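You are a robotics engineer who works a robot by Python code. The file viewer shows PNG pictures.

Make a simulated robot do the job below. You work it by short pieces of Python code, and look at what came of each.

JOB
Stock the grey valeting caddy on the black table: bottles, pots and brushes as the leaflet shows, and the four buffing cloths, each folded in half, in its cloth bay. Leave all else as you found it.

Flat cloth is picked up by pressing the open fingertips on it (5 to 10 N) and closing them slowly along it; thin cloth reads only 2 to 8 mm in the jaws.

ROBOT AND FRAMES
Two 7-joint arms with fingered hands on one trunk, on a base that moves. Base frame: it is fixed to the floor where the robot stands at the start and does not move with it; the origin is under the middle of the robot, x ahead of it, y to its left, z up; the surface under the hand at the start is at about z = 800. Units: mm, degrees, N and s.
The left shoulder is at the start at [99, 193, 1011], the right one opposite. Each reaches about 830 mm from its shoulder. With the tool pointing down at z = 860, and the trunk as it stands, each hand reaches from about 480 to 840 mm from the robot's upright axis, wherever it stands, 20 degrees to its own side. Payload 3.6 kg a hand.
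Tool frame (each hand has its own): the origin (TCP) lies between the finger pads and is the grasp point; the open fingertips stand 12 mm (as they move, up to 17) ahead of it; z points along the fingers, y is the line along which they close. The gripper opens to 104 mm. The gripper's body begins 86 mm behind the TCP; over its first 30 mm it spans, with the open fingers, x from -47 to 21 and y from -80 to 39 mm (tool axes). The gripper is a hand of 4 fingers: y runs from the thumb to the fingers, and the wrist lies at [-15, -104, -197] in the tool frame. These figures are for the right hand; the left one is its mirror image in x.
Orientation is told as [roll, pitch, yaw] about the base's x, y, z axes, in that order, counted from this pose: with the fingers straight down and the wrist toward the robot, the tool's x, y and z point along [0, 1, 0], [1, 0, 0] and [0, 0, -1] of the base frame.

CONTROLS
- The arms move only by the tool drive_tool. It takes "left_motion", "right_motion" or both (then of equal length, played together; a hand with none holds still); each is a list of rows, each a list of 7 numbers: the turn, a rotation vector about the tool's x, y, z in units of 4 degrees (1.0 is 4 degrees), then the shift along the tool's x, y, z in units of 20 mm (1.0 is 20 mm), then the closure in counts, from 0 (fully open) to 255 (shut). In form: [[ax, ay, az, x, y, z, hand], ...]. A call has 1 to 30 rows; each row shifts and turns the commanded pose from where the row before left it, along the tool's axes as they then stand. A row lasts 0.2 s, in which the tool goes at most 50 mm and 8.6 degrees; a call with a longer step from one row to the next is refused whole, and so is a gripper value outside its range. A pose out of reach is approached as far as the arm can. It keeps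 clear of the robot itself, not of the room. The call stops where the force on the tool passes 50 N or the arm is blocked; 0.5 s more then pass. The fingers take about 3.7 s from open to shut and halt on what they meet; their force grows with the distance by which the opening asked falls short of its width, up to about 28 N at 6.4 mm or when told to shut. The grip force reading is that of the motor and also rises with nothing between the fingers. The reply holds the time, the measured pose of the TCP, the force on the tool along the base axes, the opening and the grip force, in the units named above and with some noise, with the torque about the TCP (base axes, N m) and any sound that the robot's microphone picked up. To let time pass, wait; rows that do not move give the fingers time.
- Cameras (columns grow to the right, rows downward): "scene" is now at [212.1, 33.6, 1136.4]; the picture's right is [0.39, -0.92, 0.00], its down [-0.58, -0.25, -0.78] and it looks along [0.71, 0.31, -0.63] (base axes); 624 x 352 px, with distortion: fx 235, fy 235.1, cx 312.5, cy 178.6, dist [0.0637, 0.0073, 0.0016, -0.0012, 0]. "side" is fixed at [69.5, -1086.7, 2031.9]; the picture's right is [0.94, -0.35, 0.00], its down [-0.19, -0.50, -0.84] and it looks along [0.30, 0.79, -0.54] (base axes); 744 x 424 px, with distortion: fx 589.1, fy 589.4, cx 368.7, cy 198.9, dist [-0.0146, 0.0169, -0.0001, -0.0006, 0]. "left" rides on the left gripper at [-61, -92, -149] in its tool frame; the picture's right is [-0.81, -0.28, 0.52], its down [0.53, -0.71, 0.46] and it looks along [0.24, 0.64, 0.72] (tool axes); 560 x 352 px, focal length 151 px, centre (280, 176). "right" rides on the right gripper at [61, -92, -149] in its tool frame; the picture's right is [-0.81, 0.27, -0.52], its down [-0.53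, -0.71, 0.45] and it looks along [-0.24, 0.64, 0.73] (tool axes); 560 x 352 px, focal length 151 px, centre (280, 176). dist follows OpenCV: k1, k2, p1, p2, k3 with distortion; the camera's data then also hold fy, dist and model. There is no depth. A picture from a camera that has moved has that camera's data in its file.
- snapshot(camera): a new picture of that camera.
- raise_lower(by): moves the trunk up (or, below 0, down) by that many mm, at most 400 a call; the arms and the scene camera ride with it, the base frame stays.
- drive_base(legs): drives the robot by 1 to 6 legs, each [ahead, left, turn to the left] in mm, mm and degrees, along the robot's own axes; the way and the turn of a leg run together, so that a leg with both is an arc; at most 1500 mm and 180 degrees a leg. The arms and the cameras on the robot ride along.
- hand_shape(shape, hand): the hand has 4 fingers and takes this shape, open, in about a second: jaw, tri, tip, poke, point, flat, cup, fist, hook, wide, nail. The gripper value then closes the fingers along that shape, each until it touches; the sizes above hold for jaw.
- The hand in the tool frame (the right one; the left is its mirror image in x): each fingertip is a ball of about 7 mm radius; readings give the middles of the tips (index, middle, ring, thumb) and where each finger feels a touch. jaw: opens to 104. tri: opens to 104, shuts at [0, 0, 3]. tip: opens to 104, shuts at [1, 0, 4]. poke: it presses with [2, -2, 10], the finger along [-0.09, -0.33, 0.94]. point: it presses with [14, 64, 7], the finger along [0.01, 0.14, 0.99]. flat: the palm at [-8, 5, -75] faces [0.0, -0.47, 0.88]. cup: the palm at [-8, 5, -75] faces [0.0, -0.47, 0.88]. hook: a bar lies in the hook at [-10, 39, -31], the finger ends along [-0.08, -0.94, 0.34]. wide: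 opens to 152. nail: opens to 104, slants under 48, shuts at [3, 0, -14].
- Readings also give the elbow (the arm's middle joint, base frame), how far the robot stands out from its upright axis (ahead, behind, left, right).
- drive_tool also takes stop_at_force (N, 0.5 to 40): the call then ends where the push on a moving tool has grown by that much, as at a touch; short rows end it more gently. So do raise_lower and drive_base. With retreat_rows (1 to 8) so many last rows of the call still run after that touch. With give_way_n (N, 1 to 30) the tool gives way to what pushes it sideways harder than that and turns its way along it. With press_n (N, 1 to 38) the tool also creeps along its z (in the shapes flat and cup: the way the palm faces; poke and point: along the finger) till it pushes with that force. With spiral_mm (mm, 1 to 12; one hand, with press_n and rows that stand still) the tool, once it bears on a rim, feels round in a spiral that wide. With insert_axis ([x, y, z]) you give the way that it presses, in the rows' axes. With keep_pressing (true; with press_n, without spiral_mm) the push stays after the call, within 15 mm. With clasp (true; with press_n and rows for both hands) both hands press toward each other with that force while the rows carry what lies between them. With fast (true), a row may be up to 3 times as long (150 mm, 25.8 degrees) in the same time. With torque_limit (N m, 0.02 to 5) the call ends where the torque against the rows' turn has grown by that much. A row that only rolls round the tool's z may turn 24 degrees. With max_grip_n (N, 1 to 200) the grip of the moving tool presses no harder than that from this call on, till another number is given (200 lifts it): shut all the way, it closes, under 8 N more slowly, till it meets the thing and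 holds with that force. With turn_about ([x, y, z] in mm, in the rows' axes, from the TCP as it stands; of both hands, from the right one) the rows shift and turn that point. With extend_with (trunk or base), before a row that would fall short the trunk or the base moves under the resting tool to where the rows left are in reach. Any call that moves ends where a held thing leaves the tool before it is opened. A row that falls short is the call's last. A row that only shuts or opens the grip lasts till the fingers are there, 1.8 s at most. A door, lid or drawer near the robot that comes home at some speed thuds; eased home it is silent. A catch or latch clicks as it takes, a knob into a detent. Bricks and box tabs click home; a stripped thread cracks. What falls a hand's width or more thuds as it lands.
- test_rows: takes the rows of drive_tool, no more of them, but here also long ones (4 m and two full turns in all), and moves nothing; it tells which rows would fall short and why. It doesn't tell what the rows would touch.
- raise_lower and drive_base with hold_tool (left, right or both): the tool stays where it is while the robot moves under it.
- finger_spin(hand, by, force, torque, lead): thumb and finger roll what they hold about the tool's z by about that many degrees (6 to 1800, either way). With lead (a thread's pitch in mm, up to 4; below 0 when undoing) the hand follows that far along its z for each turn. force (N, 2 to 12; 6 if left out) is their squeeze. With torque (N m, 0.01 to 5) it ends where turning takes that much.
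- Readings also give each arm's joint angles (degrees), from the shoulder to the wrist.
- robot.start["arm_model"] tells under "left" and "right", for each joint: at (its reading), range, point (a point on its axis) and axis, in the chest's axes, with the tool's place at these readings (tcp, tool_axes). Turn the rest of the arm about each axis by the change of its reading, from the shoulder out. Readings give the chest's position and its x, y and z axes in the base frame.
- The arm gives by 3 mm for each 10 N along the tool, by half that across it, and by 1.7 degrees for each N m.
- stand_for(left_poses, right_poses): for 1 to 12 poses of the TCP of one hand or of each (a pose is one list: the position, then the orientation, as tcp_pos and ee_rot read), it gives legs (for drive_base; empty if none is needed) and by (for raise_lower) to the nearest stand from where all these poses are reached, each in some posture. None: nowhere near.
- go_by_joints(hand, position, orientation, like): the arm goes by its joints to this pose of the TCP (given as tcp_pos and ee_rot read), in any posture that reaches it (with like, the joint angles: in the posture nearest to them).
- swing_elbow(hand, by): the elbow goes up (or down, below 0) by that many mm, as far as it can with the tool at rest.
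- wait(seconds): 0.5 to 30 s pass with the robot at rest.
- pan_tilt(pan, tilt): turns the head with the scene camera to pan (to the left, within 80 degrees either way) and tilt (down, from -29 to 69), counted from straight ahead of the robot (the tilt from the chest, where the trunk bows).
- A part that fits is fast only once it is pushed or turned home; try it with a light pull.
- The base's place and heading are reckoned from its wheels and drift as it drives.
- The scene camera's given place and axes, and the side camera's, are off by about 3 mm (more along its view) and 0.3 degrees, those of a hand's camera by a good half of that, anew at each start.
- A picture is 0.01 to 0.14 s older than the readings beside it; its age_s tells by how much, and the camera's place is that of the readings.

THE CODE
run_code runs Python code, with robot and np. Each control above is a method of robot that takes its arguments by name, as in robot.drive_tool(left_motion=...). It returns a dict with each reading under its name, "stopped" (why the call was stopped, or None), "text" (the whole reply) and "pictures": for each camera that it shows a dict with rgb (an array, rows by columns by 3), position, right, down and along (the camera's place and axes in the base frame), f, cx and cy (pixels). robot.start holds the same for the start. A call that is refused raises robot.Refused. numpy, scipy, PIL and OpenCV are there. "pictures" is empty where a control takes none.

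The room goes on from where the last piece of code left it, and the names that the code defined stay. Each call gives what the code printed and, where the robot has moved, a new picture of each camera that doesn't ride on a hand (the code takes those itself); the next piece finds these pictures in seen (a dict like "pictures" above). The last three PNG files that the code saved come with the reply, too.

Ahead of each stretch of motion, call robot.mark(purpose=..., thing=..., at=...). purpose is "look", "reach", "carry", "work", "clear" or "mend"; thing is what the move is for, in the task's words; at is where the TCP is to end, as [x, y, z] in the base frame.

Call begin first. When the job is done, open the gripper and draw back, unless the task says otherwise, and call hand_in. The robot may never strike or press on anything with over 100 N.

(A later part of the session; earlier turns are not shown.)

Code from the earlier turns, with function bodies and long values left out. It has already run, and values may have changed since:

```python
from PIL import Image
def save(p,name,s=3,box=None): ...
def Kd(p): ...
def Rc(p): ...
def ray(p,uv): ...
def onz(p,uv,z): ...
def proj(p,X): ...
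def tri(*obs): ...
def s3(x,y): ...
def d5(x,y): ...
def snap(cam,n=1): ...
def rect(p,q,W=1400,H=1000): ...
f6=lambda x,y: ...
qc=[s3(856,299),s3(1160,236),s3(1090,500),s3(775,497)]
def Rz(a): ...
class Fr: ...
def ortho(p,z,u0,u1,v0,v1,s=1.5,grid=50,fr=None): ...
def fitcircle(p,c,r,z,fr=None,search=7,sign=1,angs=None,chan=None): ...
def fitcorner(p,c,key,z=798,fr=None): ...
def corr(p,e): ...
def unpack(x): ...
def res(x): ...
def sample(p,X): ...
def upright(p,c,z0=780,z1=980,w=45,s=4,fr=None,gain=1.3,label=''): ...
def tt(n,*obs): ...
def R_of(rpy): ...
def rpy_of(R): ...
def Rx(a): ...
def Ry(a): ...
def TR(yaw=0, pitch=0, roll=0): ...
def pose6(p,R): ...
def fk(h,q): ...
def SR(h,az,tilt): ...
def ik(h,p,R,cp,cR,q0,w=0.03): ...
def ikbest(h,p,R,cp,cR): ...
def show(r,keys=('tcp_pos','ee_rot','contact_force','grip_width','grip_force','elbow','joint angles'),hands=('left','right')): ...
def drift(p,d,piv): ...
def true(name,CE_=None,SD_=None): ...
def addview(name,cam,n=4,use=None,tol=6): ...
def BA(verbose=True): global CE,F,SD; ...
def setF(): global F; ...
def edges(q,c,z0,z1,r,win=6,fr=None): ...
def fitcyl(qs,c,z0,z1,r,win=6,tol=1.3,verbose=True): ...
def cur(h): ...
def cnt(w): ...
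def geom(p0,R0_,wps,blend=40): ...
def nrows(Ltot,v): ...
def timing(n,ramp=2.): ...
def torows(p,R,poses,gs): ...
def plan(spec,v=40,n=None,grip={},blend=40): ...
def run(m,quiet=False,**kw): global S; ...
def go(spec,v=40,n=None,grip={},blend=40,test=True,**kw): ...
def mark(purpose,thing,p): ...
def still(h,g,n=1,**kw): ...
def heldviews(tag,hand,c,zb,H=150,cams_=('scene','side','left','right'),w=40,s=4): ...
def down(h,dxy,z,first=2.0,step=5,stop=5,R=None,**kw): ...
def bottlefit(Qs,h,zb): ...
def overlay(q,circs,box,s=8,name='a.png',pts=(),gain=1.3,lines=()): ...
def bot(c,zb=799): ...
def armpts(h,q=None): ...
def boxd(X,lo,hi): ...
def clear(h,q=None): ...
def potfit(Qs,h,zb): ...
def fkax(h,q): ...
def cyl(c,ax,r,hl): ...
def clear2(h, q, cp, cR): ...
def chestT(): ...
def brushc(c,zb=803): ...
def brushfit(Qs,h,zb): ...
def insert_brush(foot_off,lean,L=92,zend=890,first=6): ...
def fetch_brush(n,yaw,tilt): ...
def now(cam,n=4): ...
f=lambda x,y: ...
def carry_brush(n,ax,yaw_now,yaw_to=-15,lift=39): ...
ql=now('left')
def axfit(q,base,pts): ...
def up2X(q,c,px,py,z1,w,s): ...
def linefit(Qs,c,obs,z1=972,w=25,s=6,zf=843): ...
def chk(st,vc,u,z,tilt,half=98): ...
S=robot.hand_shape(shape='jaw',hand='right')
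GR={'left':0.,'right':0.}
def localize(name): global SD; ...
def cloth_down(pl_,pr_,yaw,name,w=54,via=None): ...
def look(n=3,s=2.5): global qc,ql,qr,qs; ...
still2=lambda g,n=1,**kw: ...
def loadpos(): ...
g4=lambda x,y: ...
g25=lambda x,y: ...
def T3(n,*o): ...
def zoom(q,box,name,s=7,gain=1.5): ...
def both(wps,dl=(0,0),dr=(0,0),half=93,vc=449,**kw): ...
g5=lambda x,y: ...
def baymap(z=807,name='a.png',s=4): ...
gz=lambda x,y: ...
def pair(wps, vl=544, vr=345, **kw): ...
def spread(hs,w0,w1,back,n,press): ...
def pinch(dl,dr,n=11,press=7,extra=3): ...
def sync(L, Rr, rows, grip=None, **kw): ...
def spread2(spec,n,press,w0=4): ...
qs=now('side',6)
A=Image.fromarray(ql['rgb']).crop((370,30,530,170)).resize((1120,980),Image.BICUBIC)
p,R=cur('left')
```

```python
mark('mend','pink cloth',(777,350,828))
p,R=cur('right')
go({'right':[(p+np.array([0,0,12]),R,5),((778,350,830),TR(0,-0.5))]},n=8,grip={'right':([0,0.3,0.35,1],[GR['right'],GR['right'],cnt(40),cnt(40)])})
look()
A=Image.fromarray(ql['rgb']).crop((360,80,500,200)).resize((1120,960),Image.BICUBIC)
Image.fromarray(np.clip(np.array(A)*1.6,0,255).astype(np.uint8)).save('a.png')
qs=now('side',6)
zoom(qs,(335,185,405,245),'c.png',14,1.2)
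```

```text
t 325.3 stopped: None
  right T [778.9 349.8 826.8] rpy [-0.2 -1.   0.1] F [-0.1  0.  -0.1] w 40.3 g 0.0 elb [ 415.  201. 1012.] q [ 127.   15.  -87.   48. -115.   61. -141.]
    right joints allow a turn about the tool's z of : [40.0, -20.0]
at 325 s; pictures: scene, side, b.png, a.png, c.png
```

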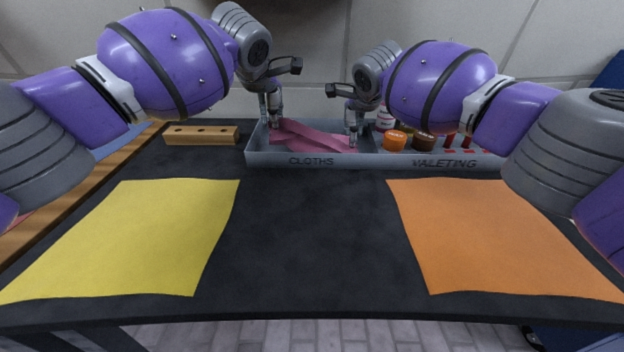

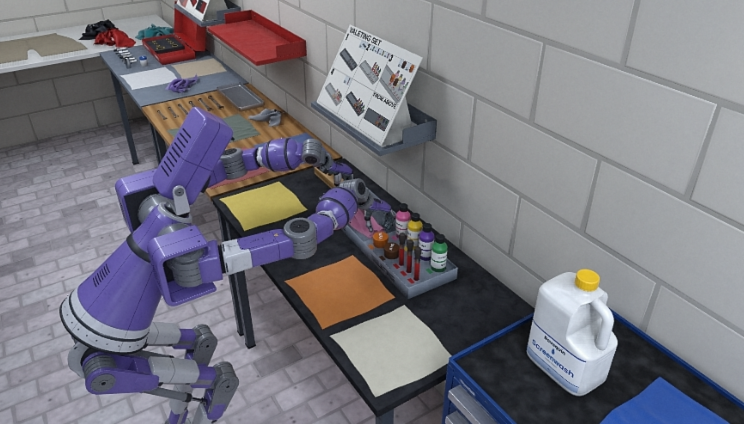

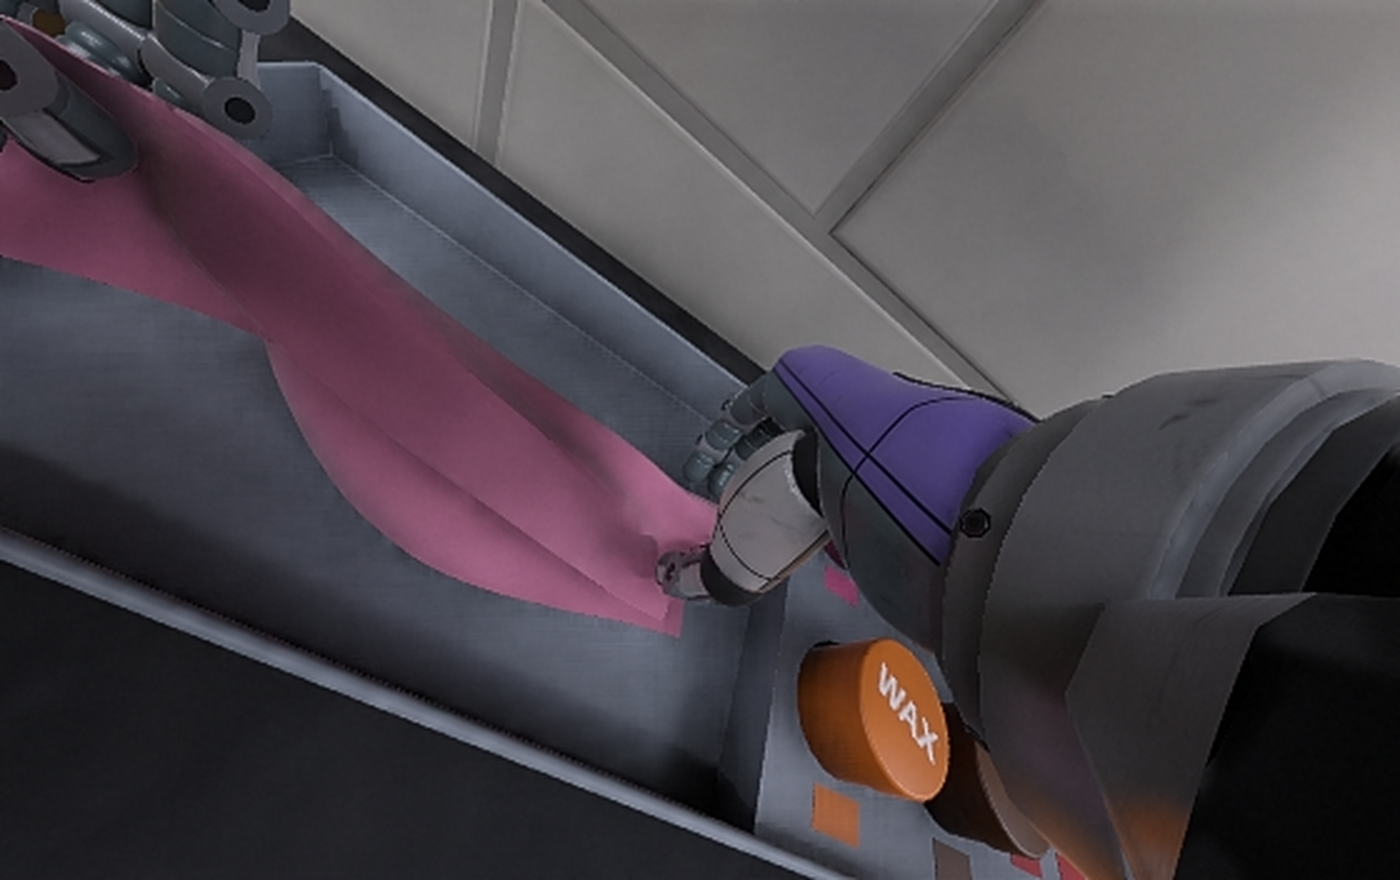

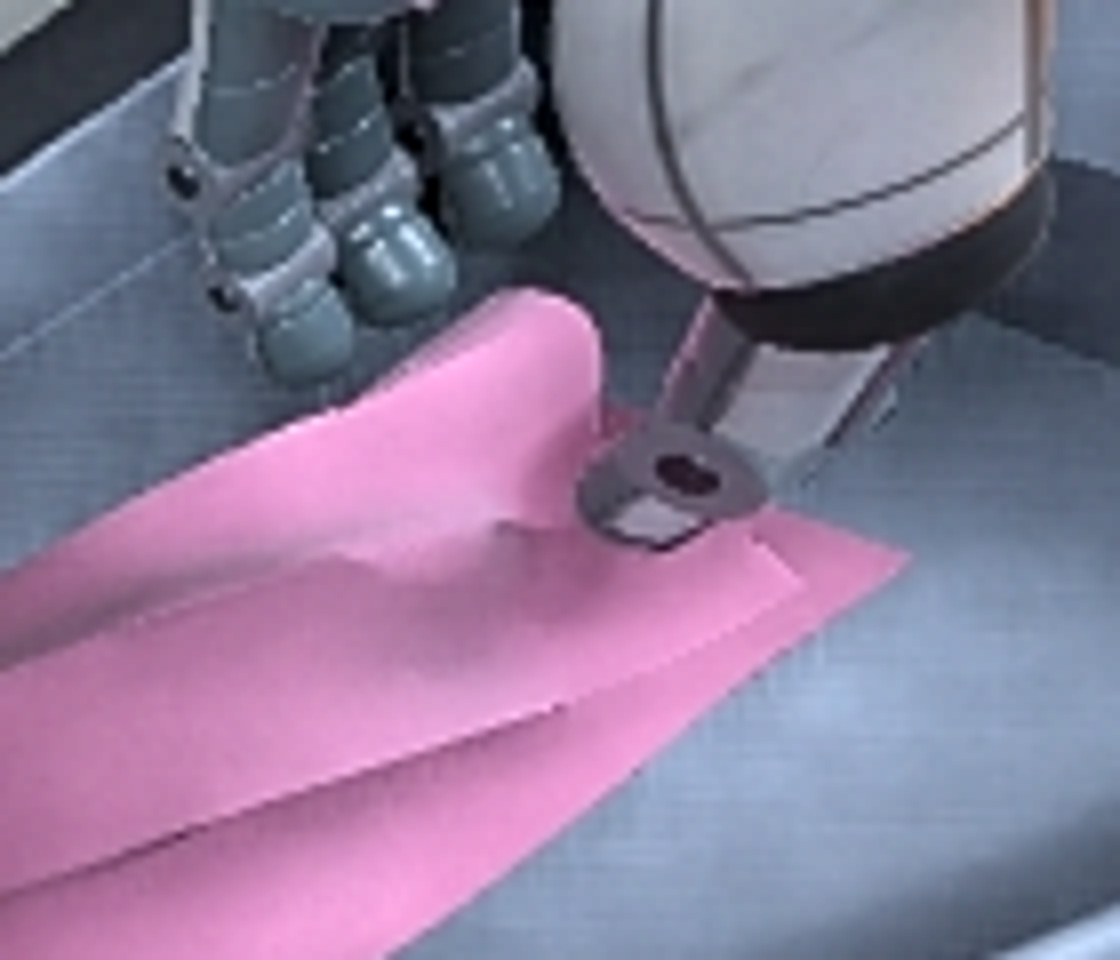

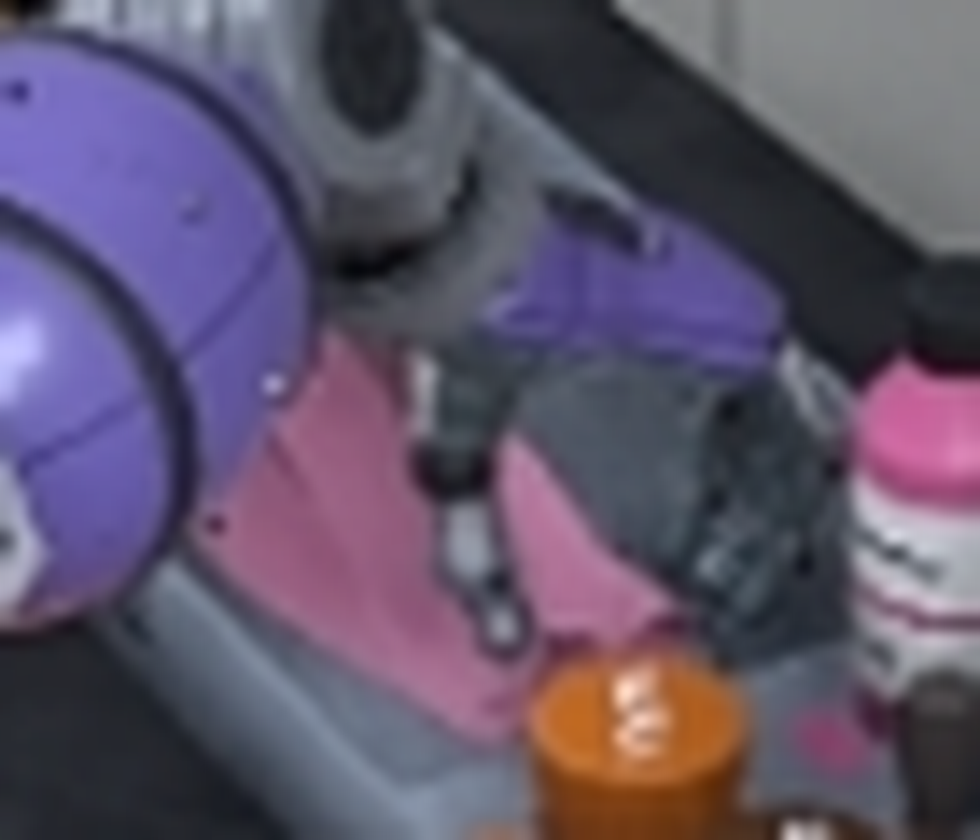

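```python
mark('mend','pink cloth',(762,450,822))
go({'left':[((760,547,824),TR(0,-1))]},v=10)
go({'right':[((764,352,826),TR(0,0.5),3),((764,352,823),TR(0,0.5))]},n=6,grip={'right':cnt(24)})
gr=GR['right']
run({'left_motion':[[0,0,0,0,0,0,255.]]*4,'right_motion':[[0,0,0,0,0,0,gr]]*4},press_n=5)
loadpos()
look(); baymap(name='c.png',z=809)
```

```text
t 327.2 stopped: None
  left T [760.5 546.4 828.4] rpy [-0.2 -1.7 -0.1] F [-1.6 -0.8  6.4] w 2.9 g 27.8 elb [406. 715. 992.] q [123.  19. -77.  58.  56. -66.  41.]
    left joints allow a turn about the tool's z of : [50.0, -50.0]
t 329.6 stopped: None
  right T [764.2 352.2 822.4] rpy [-0.2  0.3 -0.2] F [-0.2 -0.5 -0.3] w 24.4 g 0.1 elb [ 412.  190. 1011.] q [ 127.   17.  -87.   54. -116.   63. -138.]
    right joints allow a turn about the tool's z of : [40.0, -20.0]
t 330.7 stopped: None
  left T [760.3 547.4 828.7] rpy [-0.2 -1.4  0.4] F [-1.8 -0.4  4.9] w 2.9 g 27.9 elb [407. 713. 992.] q [123.  19. -77.  57.  56. -67.  41.]
  right T [764.6 351.8 819.5] rpy [-0.1  0.  -0.2] F [-0.1 -0.3  5.6] w 24.4 g 0.0 elb [ 412.  189. 1009.] q [ 127.   18.  -87.   54. -116.   63. -138.]
    left_mean force : [-1.87, -0.88, 5.6]
    right_mean force : [-0.08, -0.29, 2.69]
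    left joints allow a turn about the tool's z of : [50.0, -50.0]
    right joints allow a turn about the tool's z of : [40.0, -20.0]
left load at du 24 dv 14 [[-8.9, 10.7, 3.4], [11.6, 7.3, 3.7], [27.5, 4.7, 1.3], [-0.8, -3.2, 2.3]] None
right load at du 25 dv -1 [[5.2, 18.4, 4.2], [-10.6, 19.4, 3.6], [-28.3, 20.7, -0.8], [0.0, -19.8, 2.8]] None
at 331 s; pictures: scene, side, a.png, b.png, c.png
```

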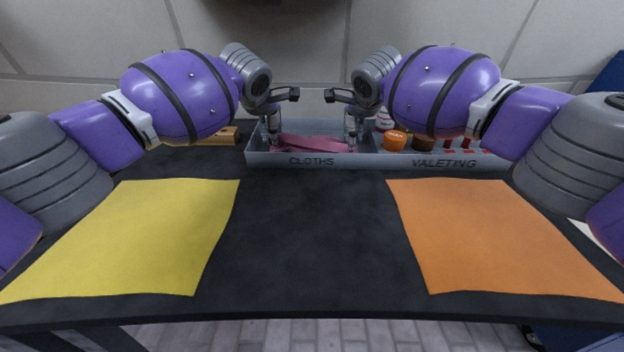

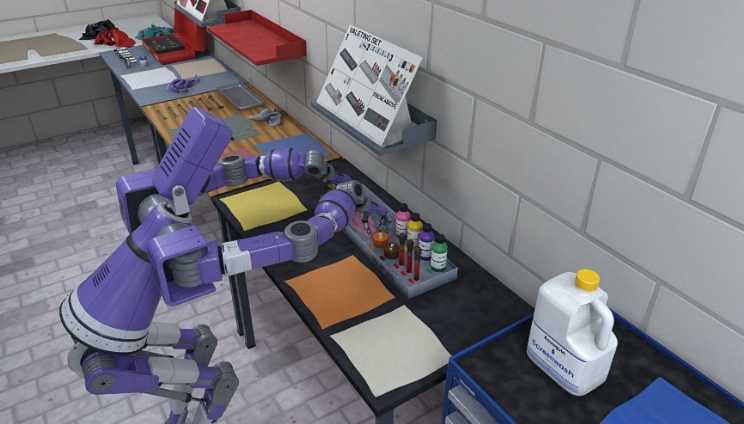

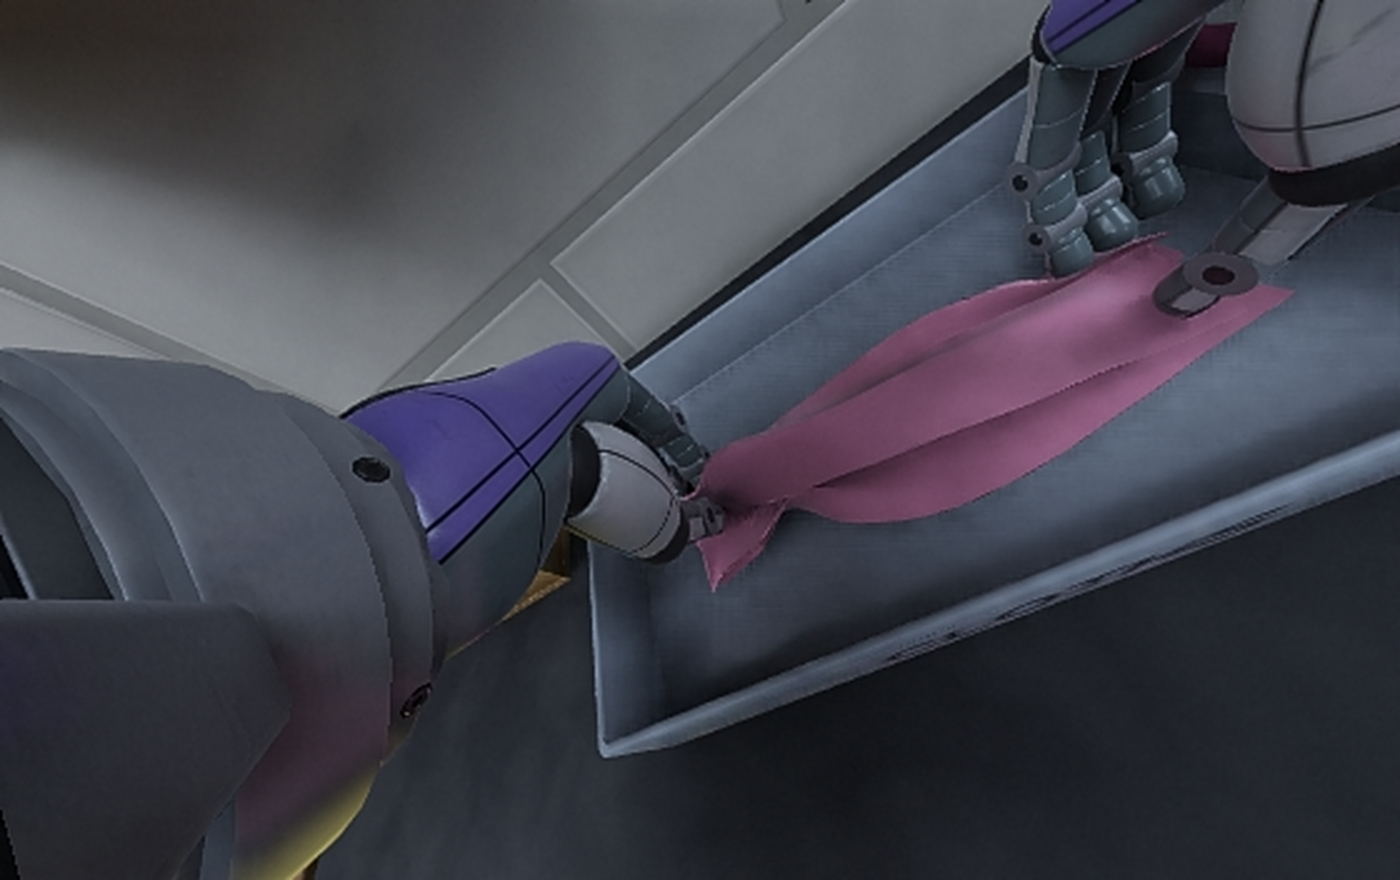

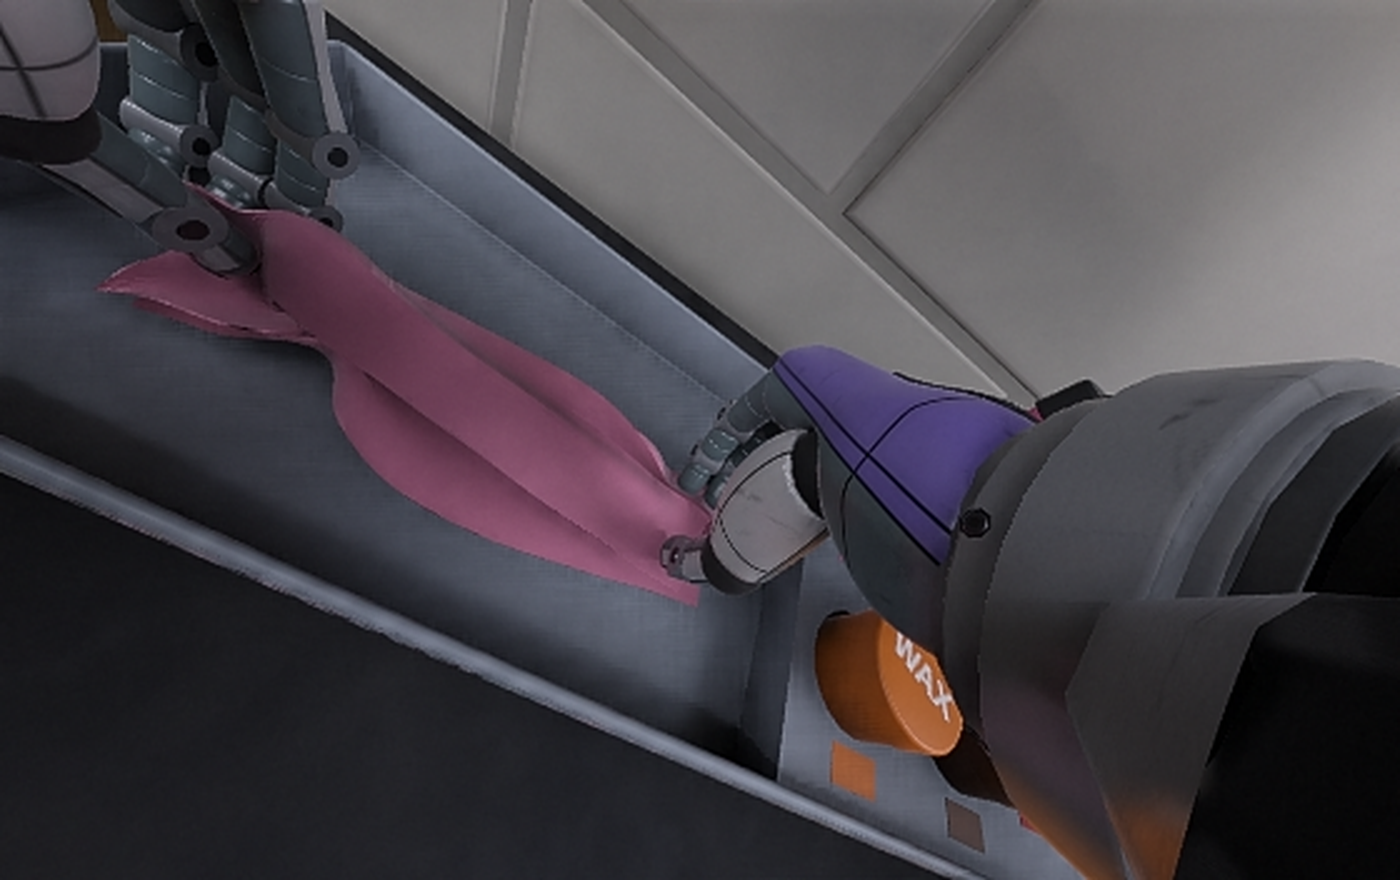

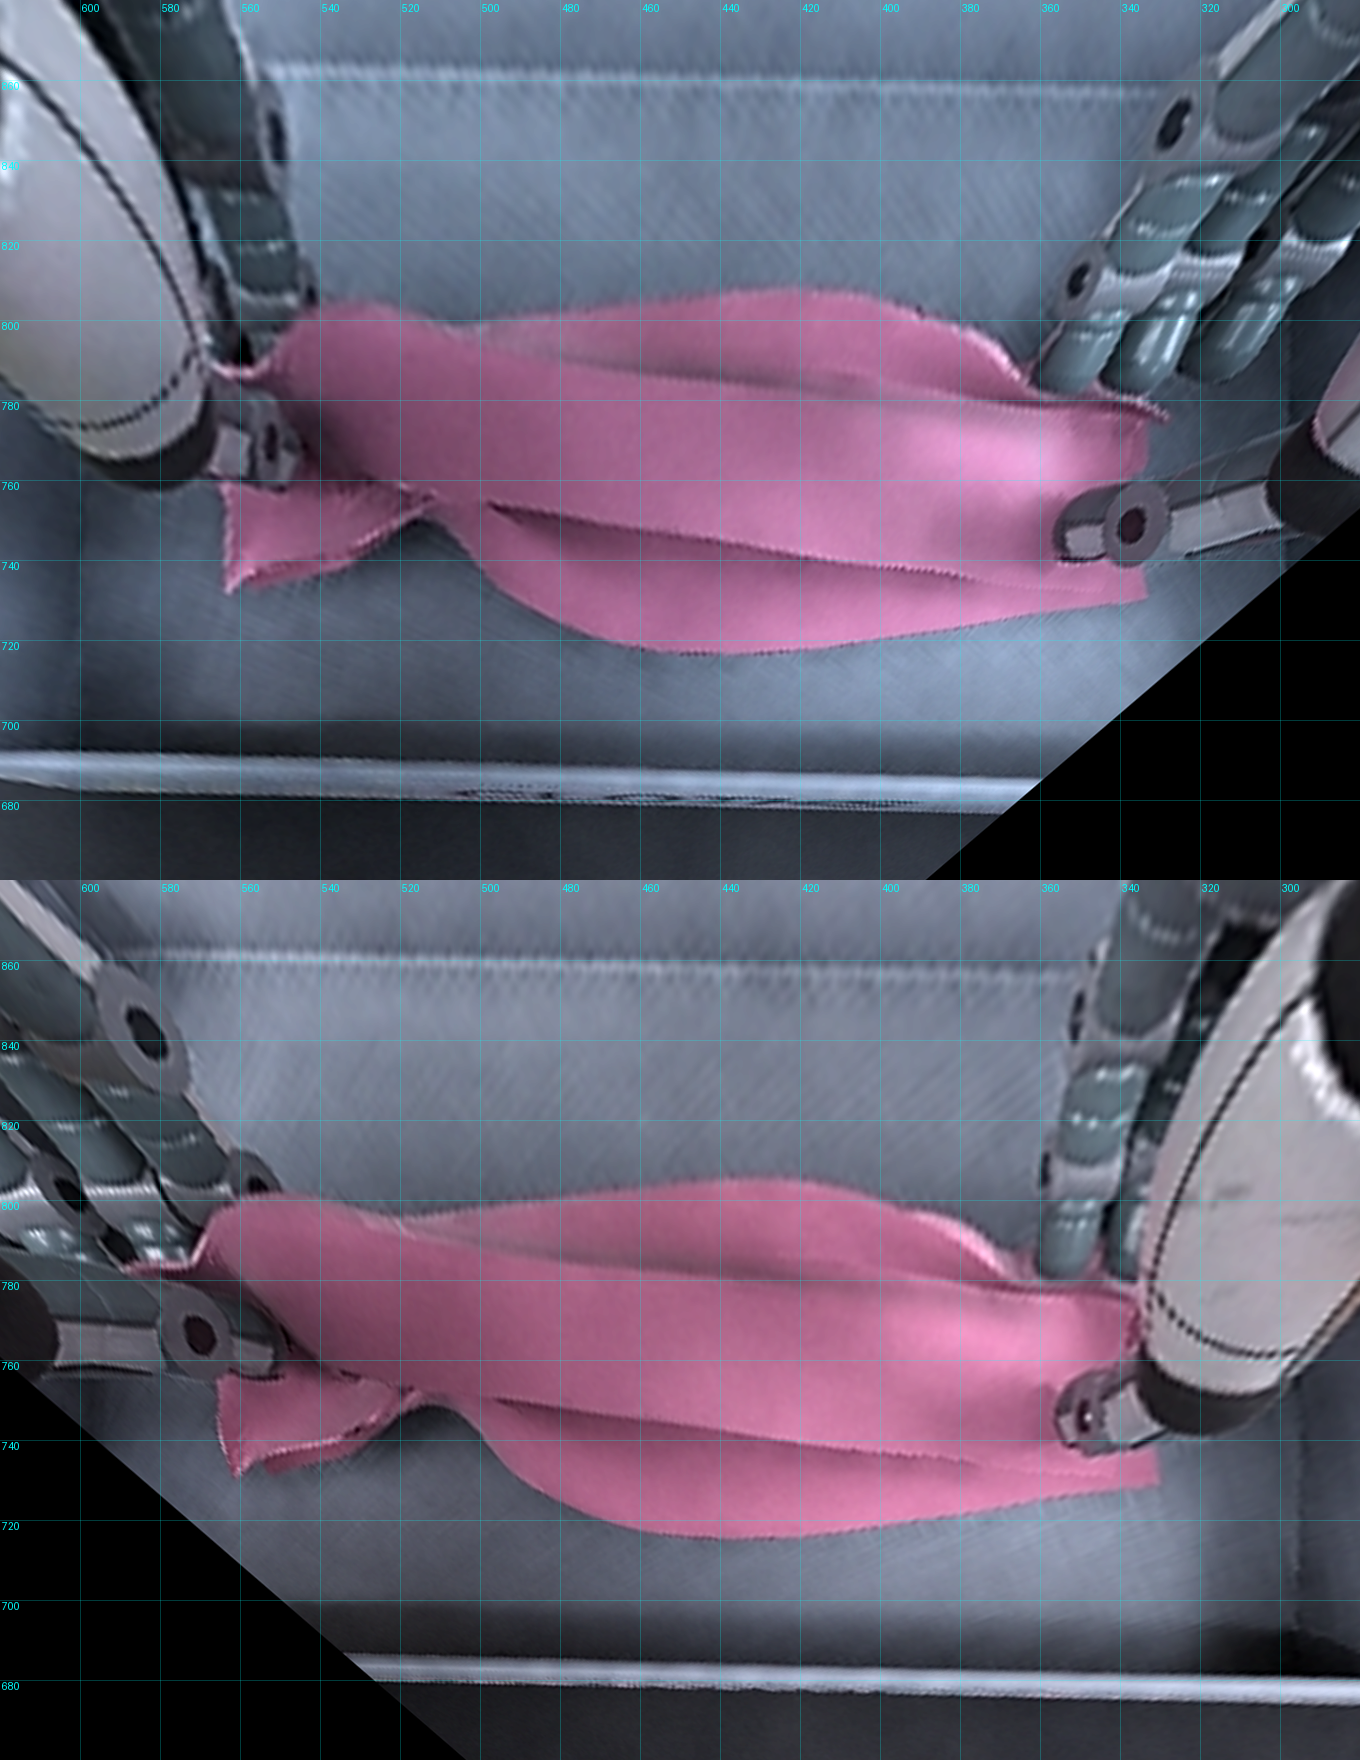

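```python
mark('mend','pink cloth',(792,352,819))
spread(['right'],24,80,-28,12,5)
loadpos()
look(); baymap(name='c.png',z=809)
```

```text
t 334.2 stopped: None
  right T [791.6 351.5 816.6] rpy [-0.1  0.5 -0.3] F [-0.2 -0.2  4. ] w 80.6 g 0.0 elb [ 418.  235. 1008.] q [ 126.    9.  -86.   35. -112.   60. -149.]
    left_mean force : [-1.96, -0.63, 4.64]
    right_mean force : [0.82, -0.11, 4.36]
    right joints allow a turn about the tool's z of : [20.0, -10.0]
left load at du 26 dv 15 [[-8.9, 10.7, 3.4], [11.6, 7.3, 3.7], [27.5, 4.7, 1.3], [-0.8, -3.2, 2.3]] None
right load at du -41 dv 13 [[6.7, 47.3, 3.8], [-11.6, 47.4, 3.5], [-28.3, 47.7, 0.9], [0.1, -51.1, 2.1]] None
at 334 s; pictures: scene, side, a.png, b.png, c.png
```

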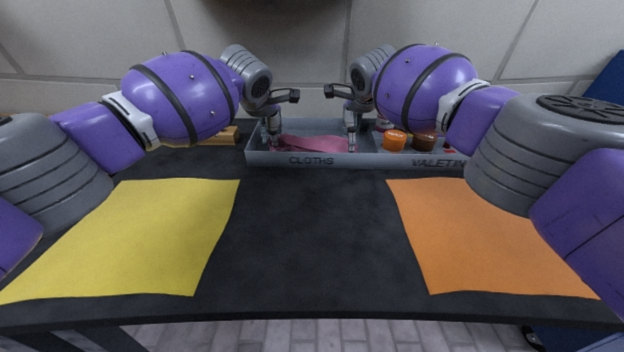

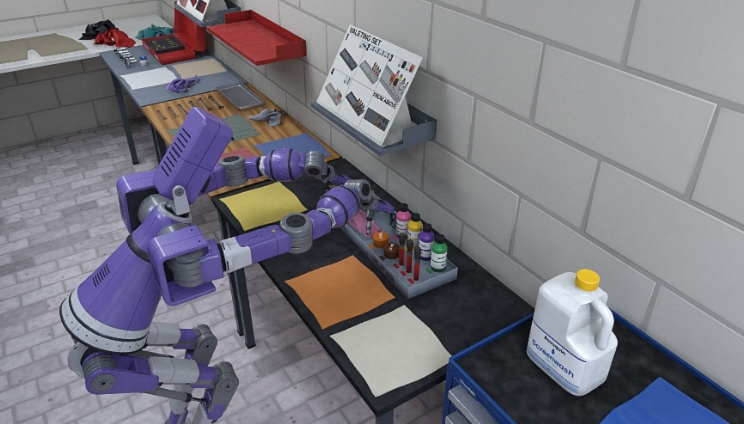

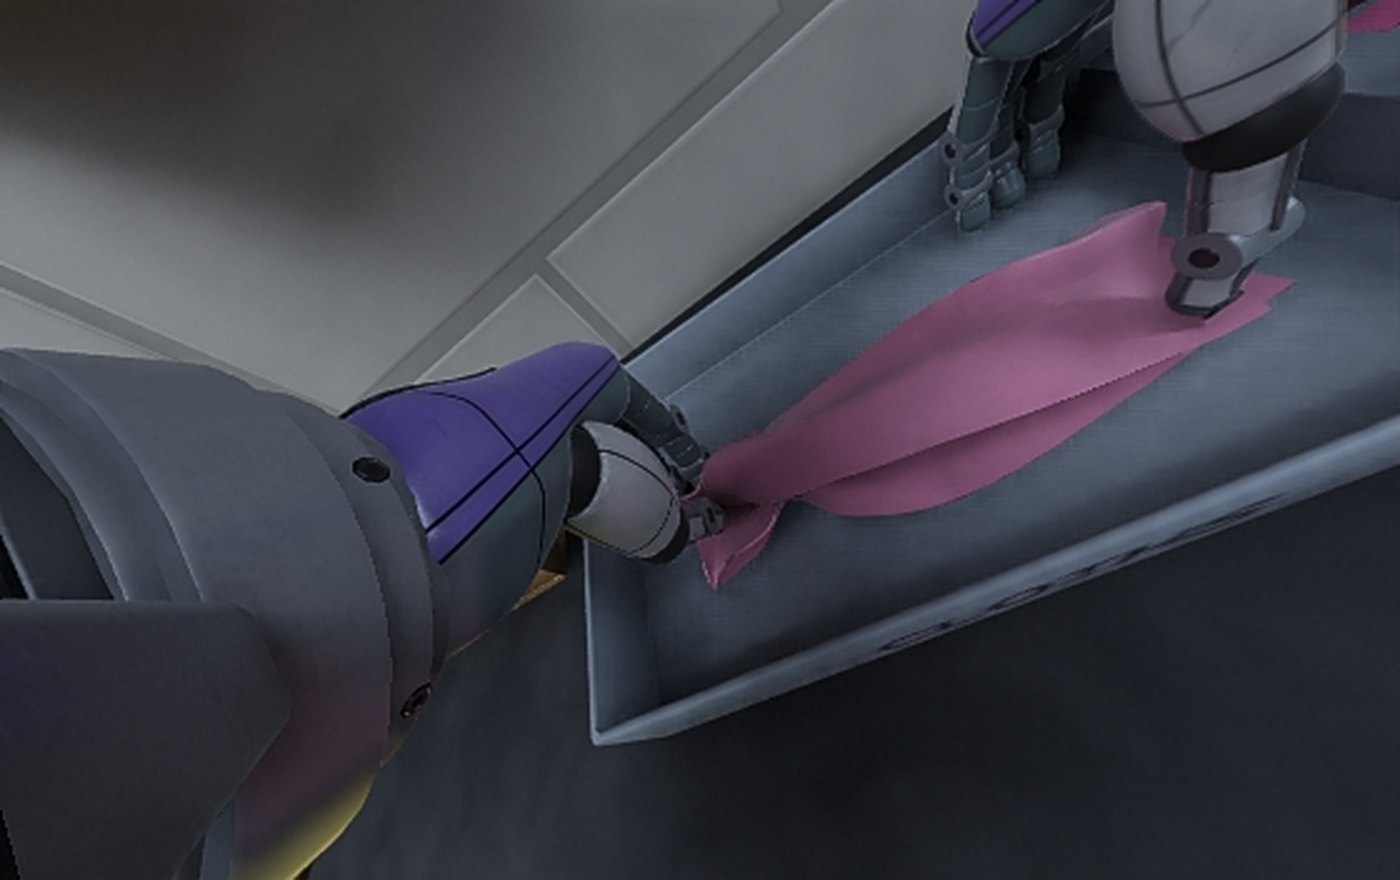

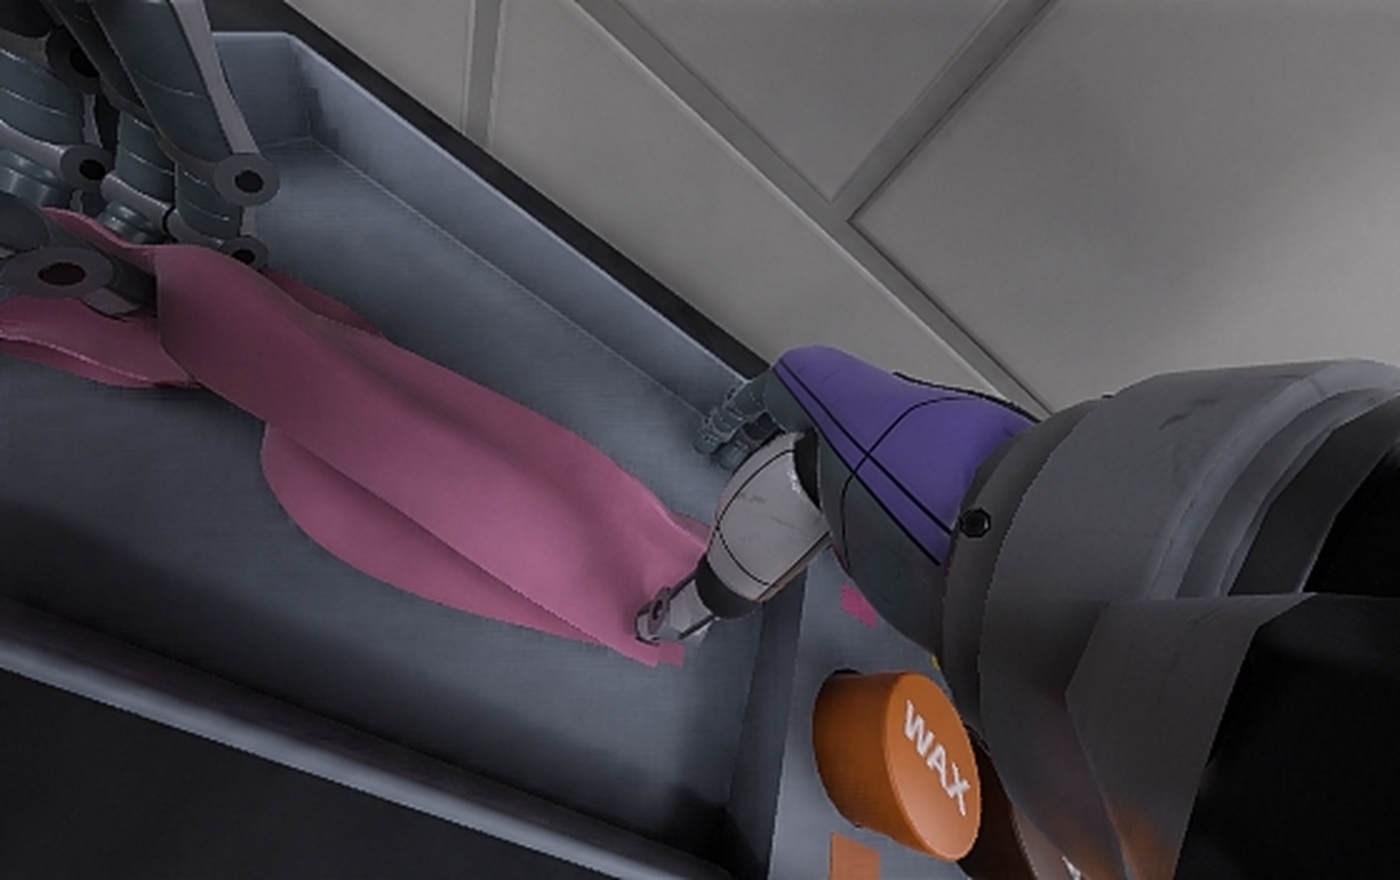

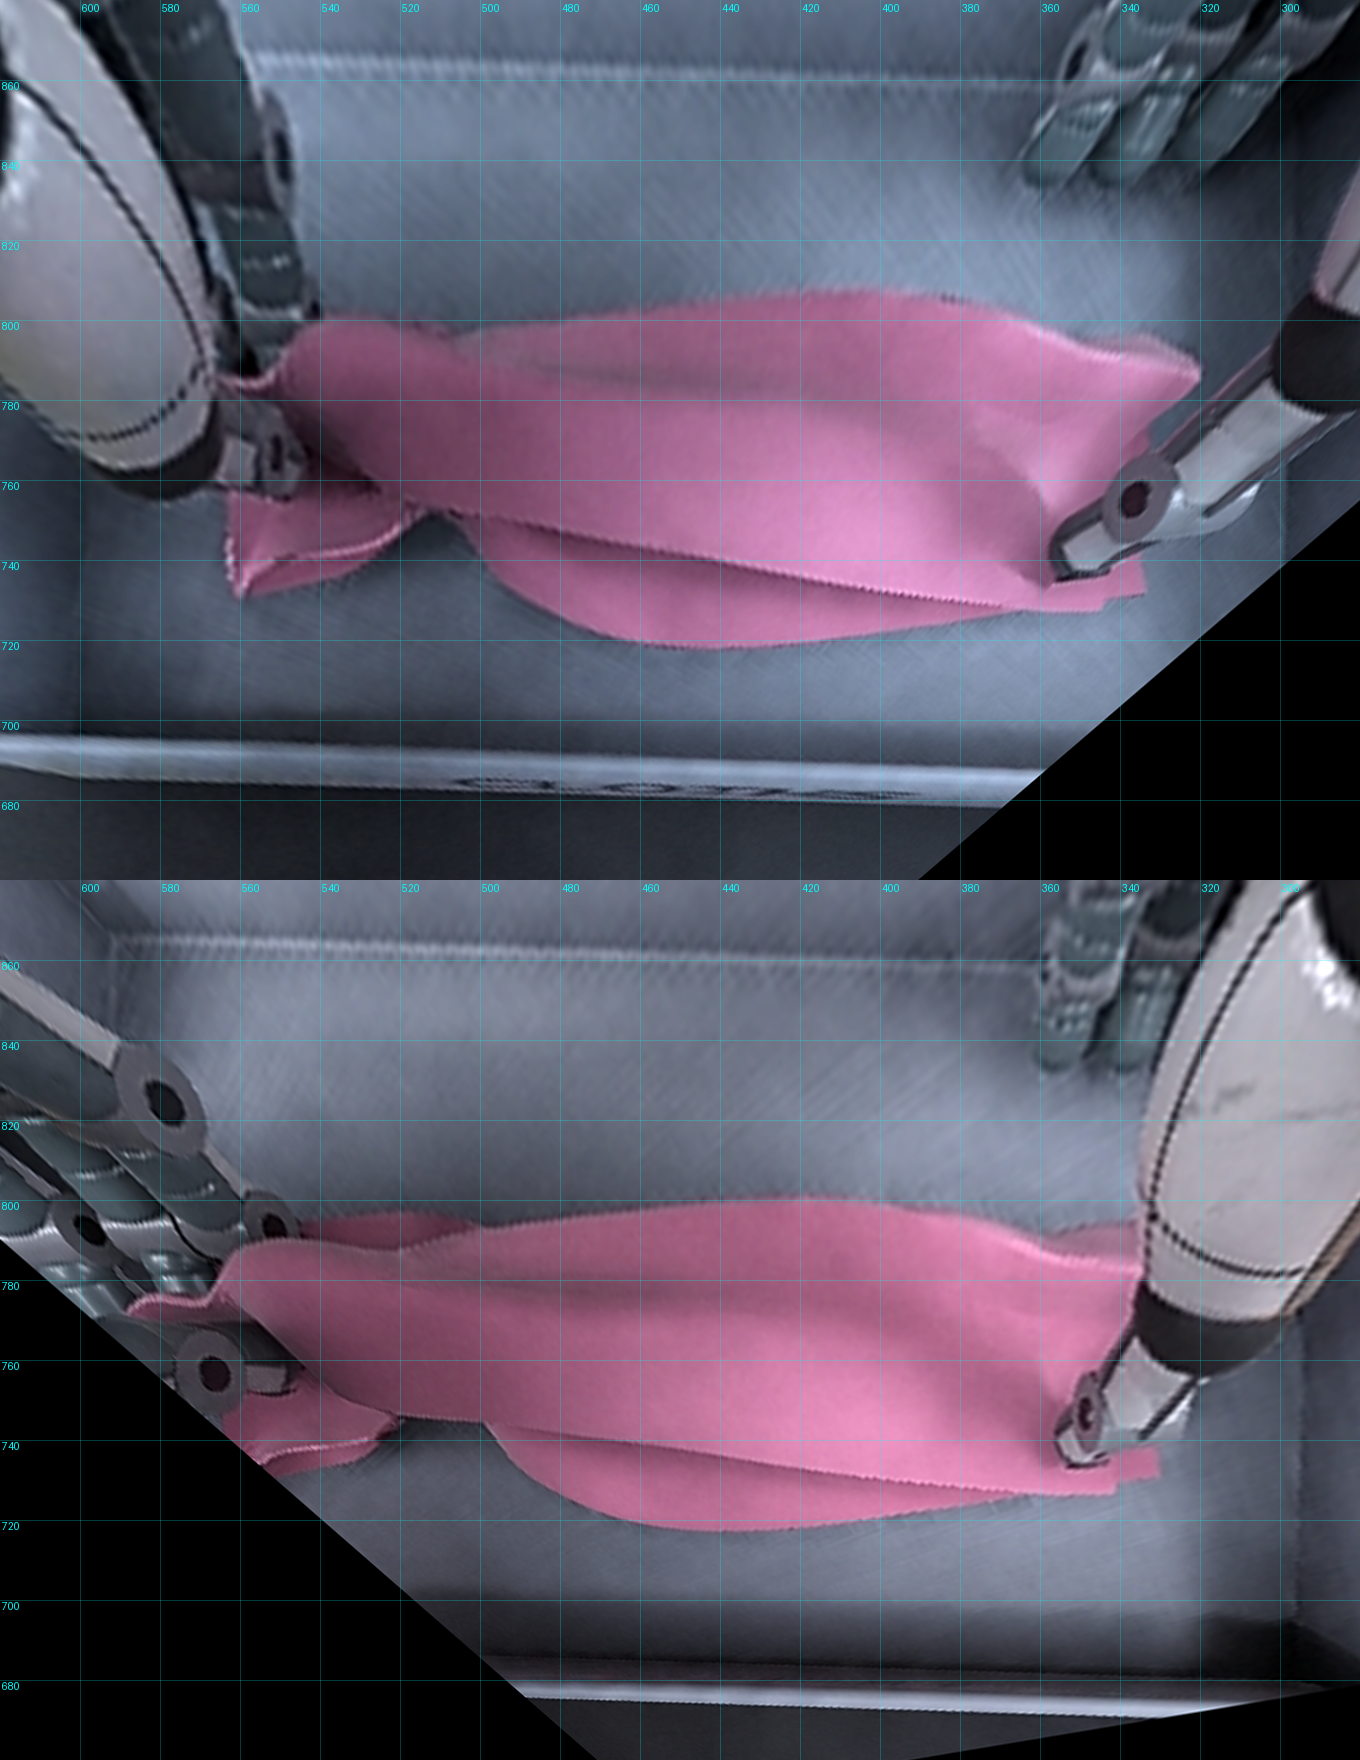

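```python
mark('mend','pink cloth',(781,352,821))
p,R=cur('right')
go({'right':[(p+np.array([-2,0,9]),R,4),((781,353,825),TR(0,-0.5))]},n=9,grip={'right':([0,0.15,0.2,1],[GR['right'],GR['right'],cnt(36),cnt(36)])},quiet=True)
go({'right':[((781,353,820.5),TR(0,-0.5))]},n=2,quiet=True)
still('right',255,3)
print(S['right_fingertips'])
look()
```

```text
t 339.9 stopped: None
  right T [781.7 353.4 821.7] rpy [-0.2 -0.8  0.3] F [0.4 0.3 2.1] w 0.0 g 27.8 elb [ 416.  209. 1009.] q [ 127.   14.  -87.   46. -115.   61. -142.]
    left_mean force : [-0.42, -0.53, 0.15]
    right_mean force : [0.07, 0.08, 1.22]
    right joints allow a turn about the tool's z of : [40.0, -20.0]
[[7.3, 2.5, 3.7], [-13.6, 4.9, 4.1], [-27.6, -0.1, 0.9], [-3.0, -7.9, 3.3]]
at 340 s; pictures: scene, side, a.png, b.png
```

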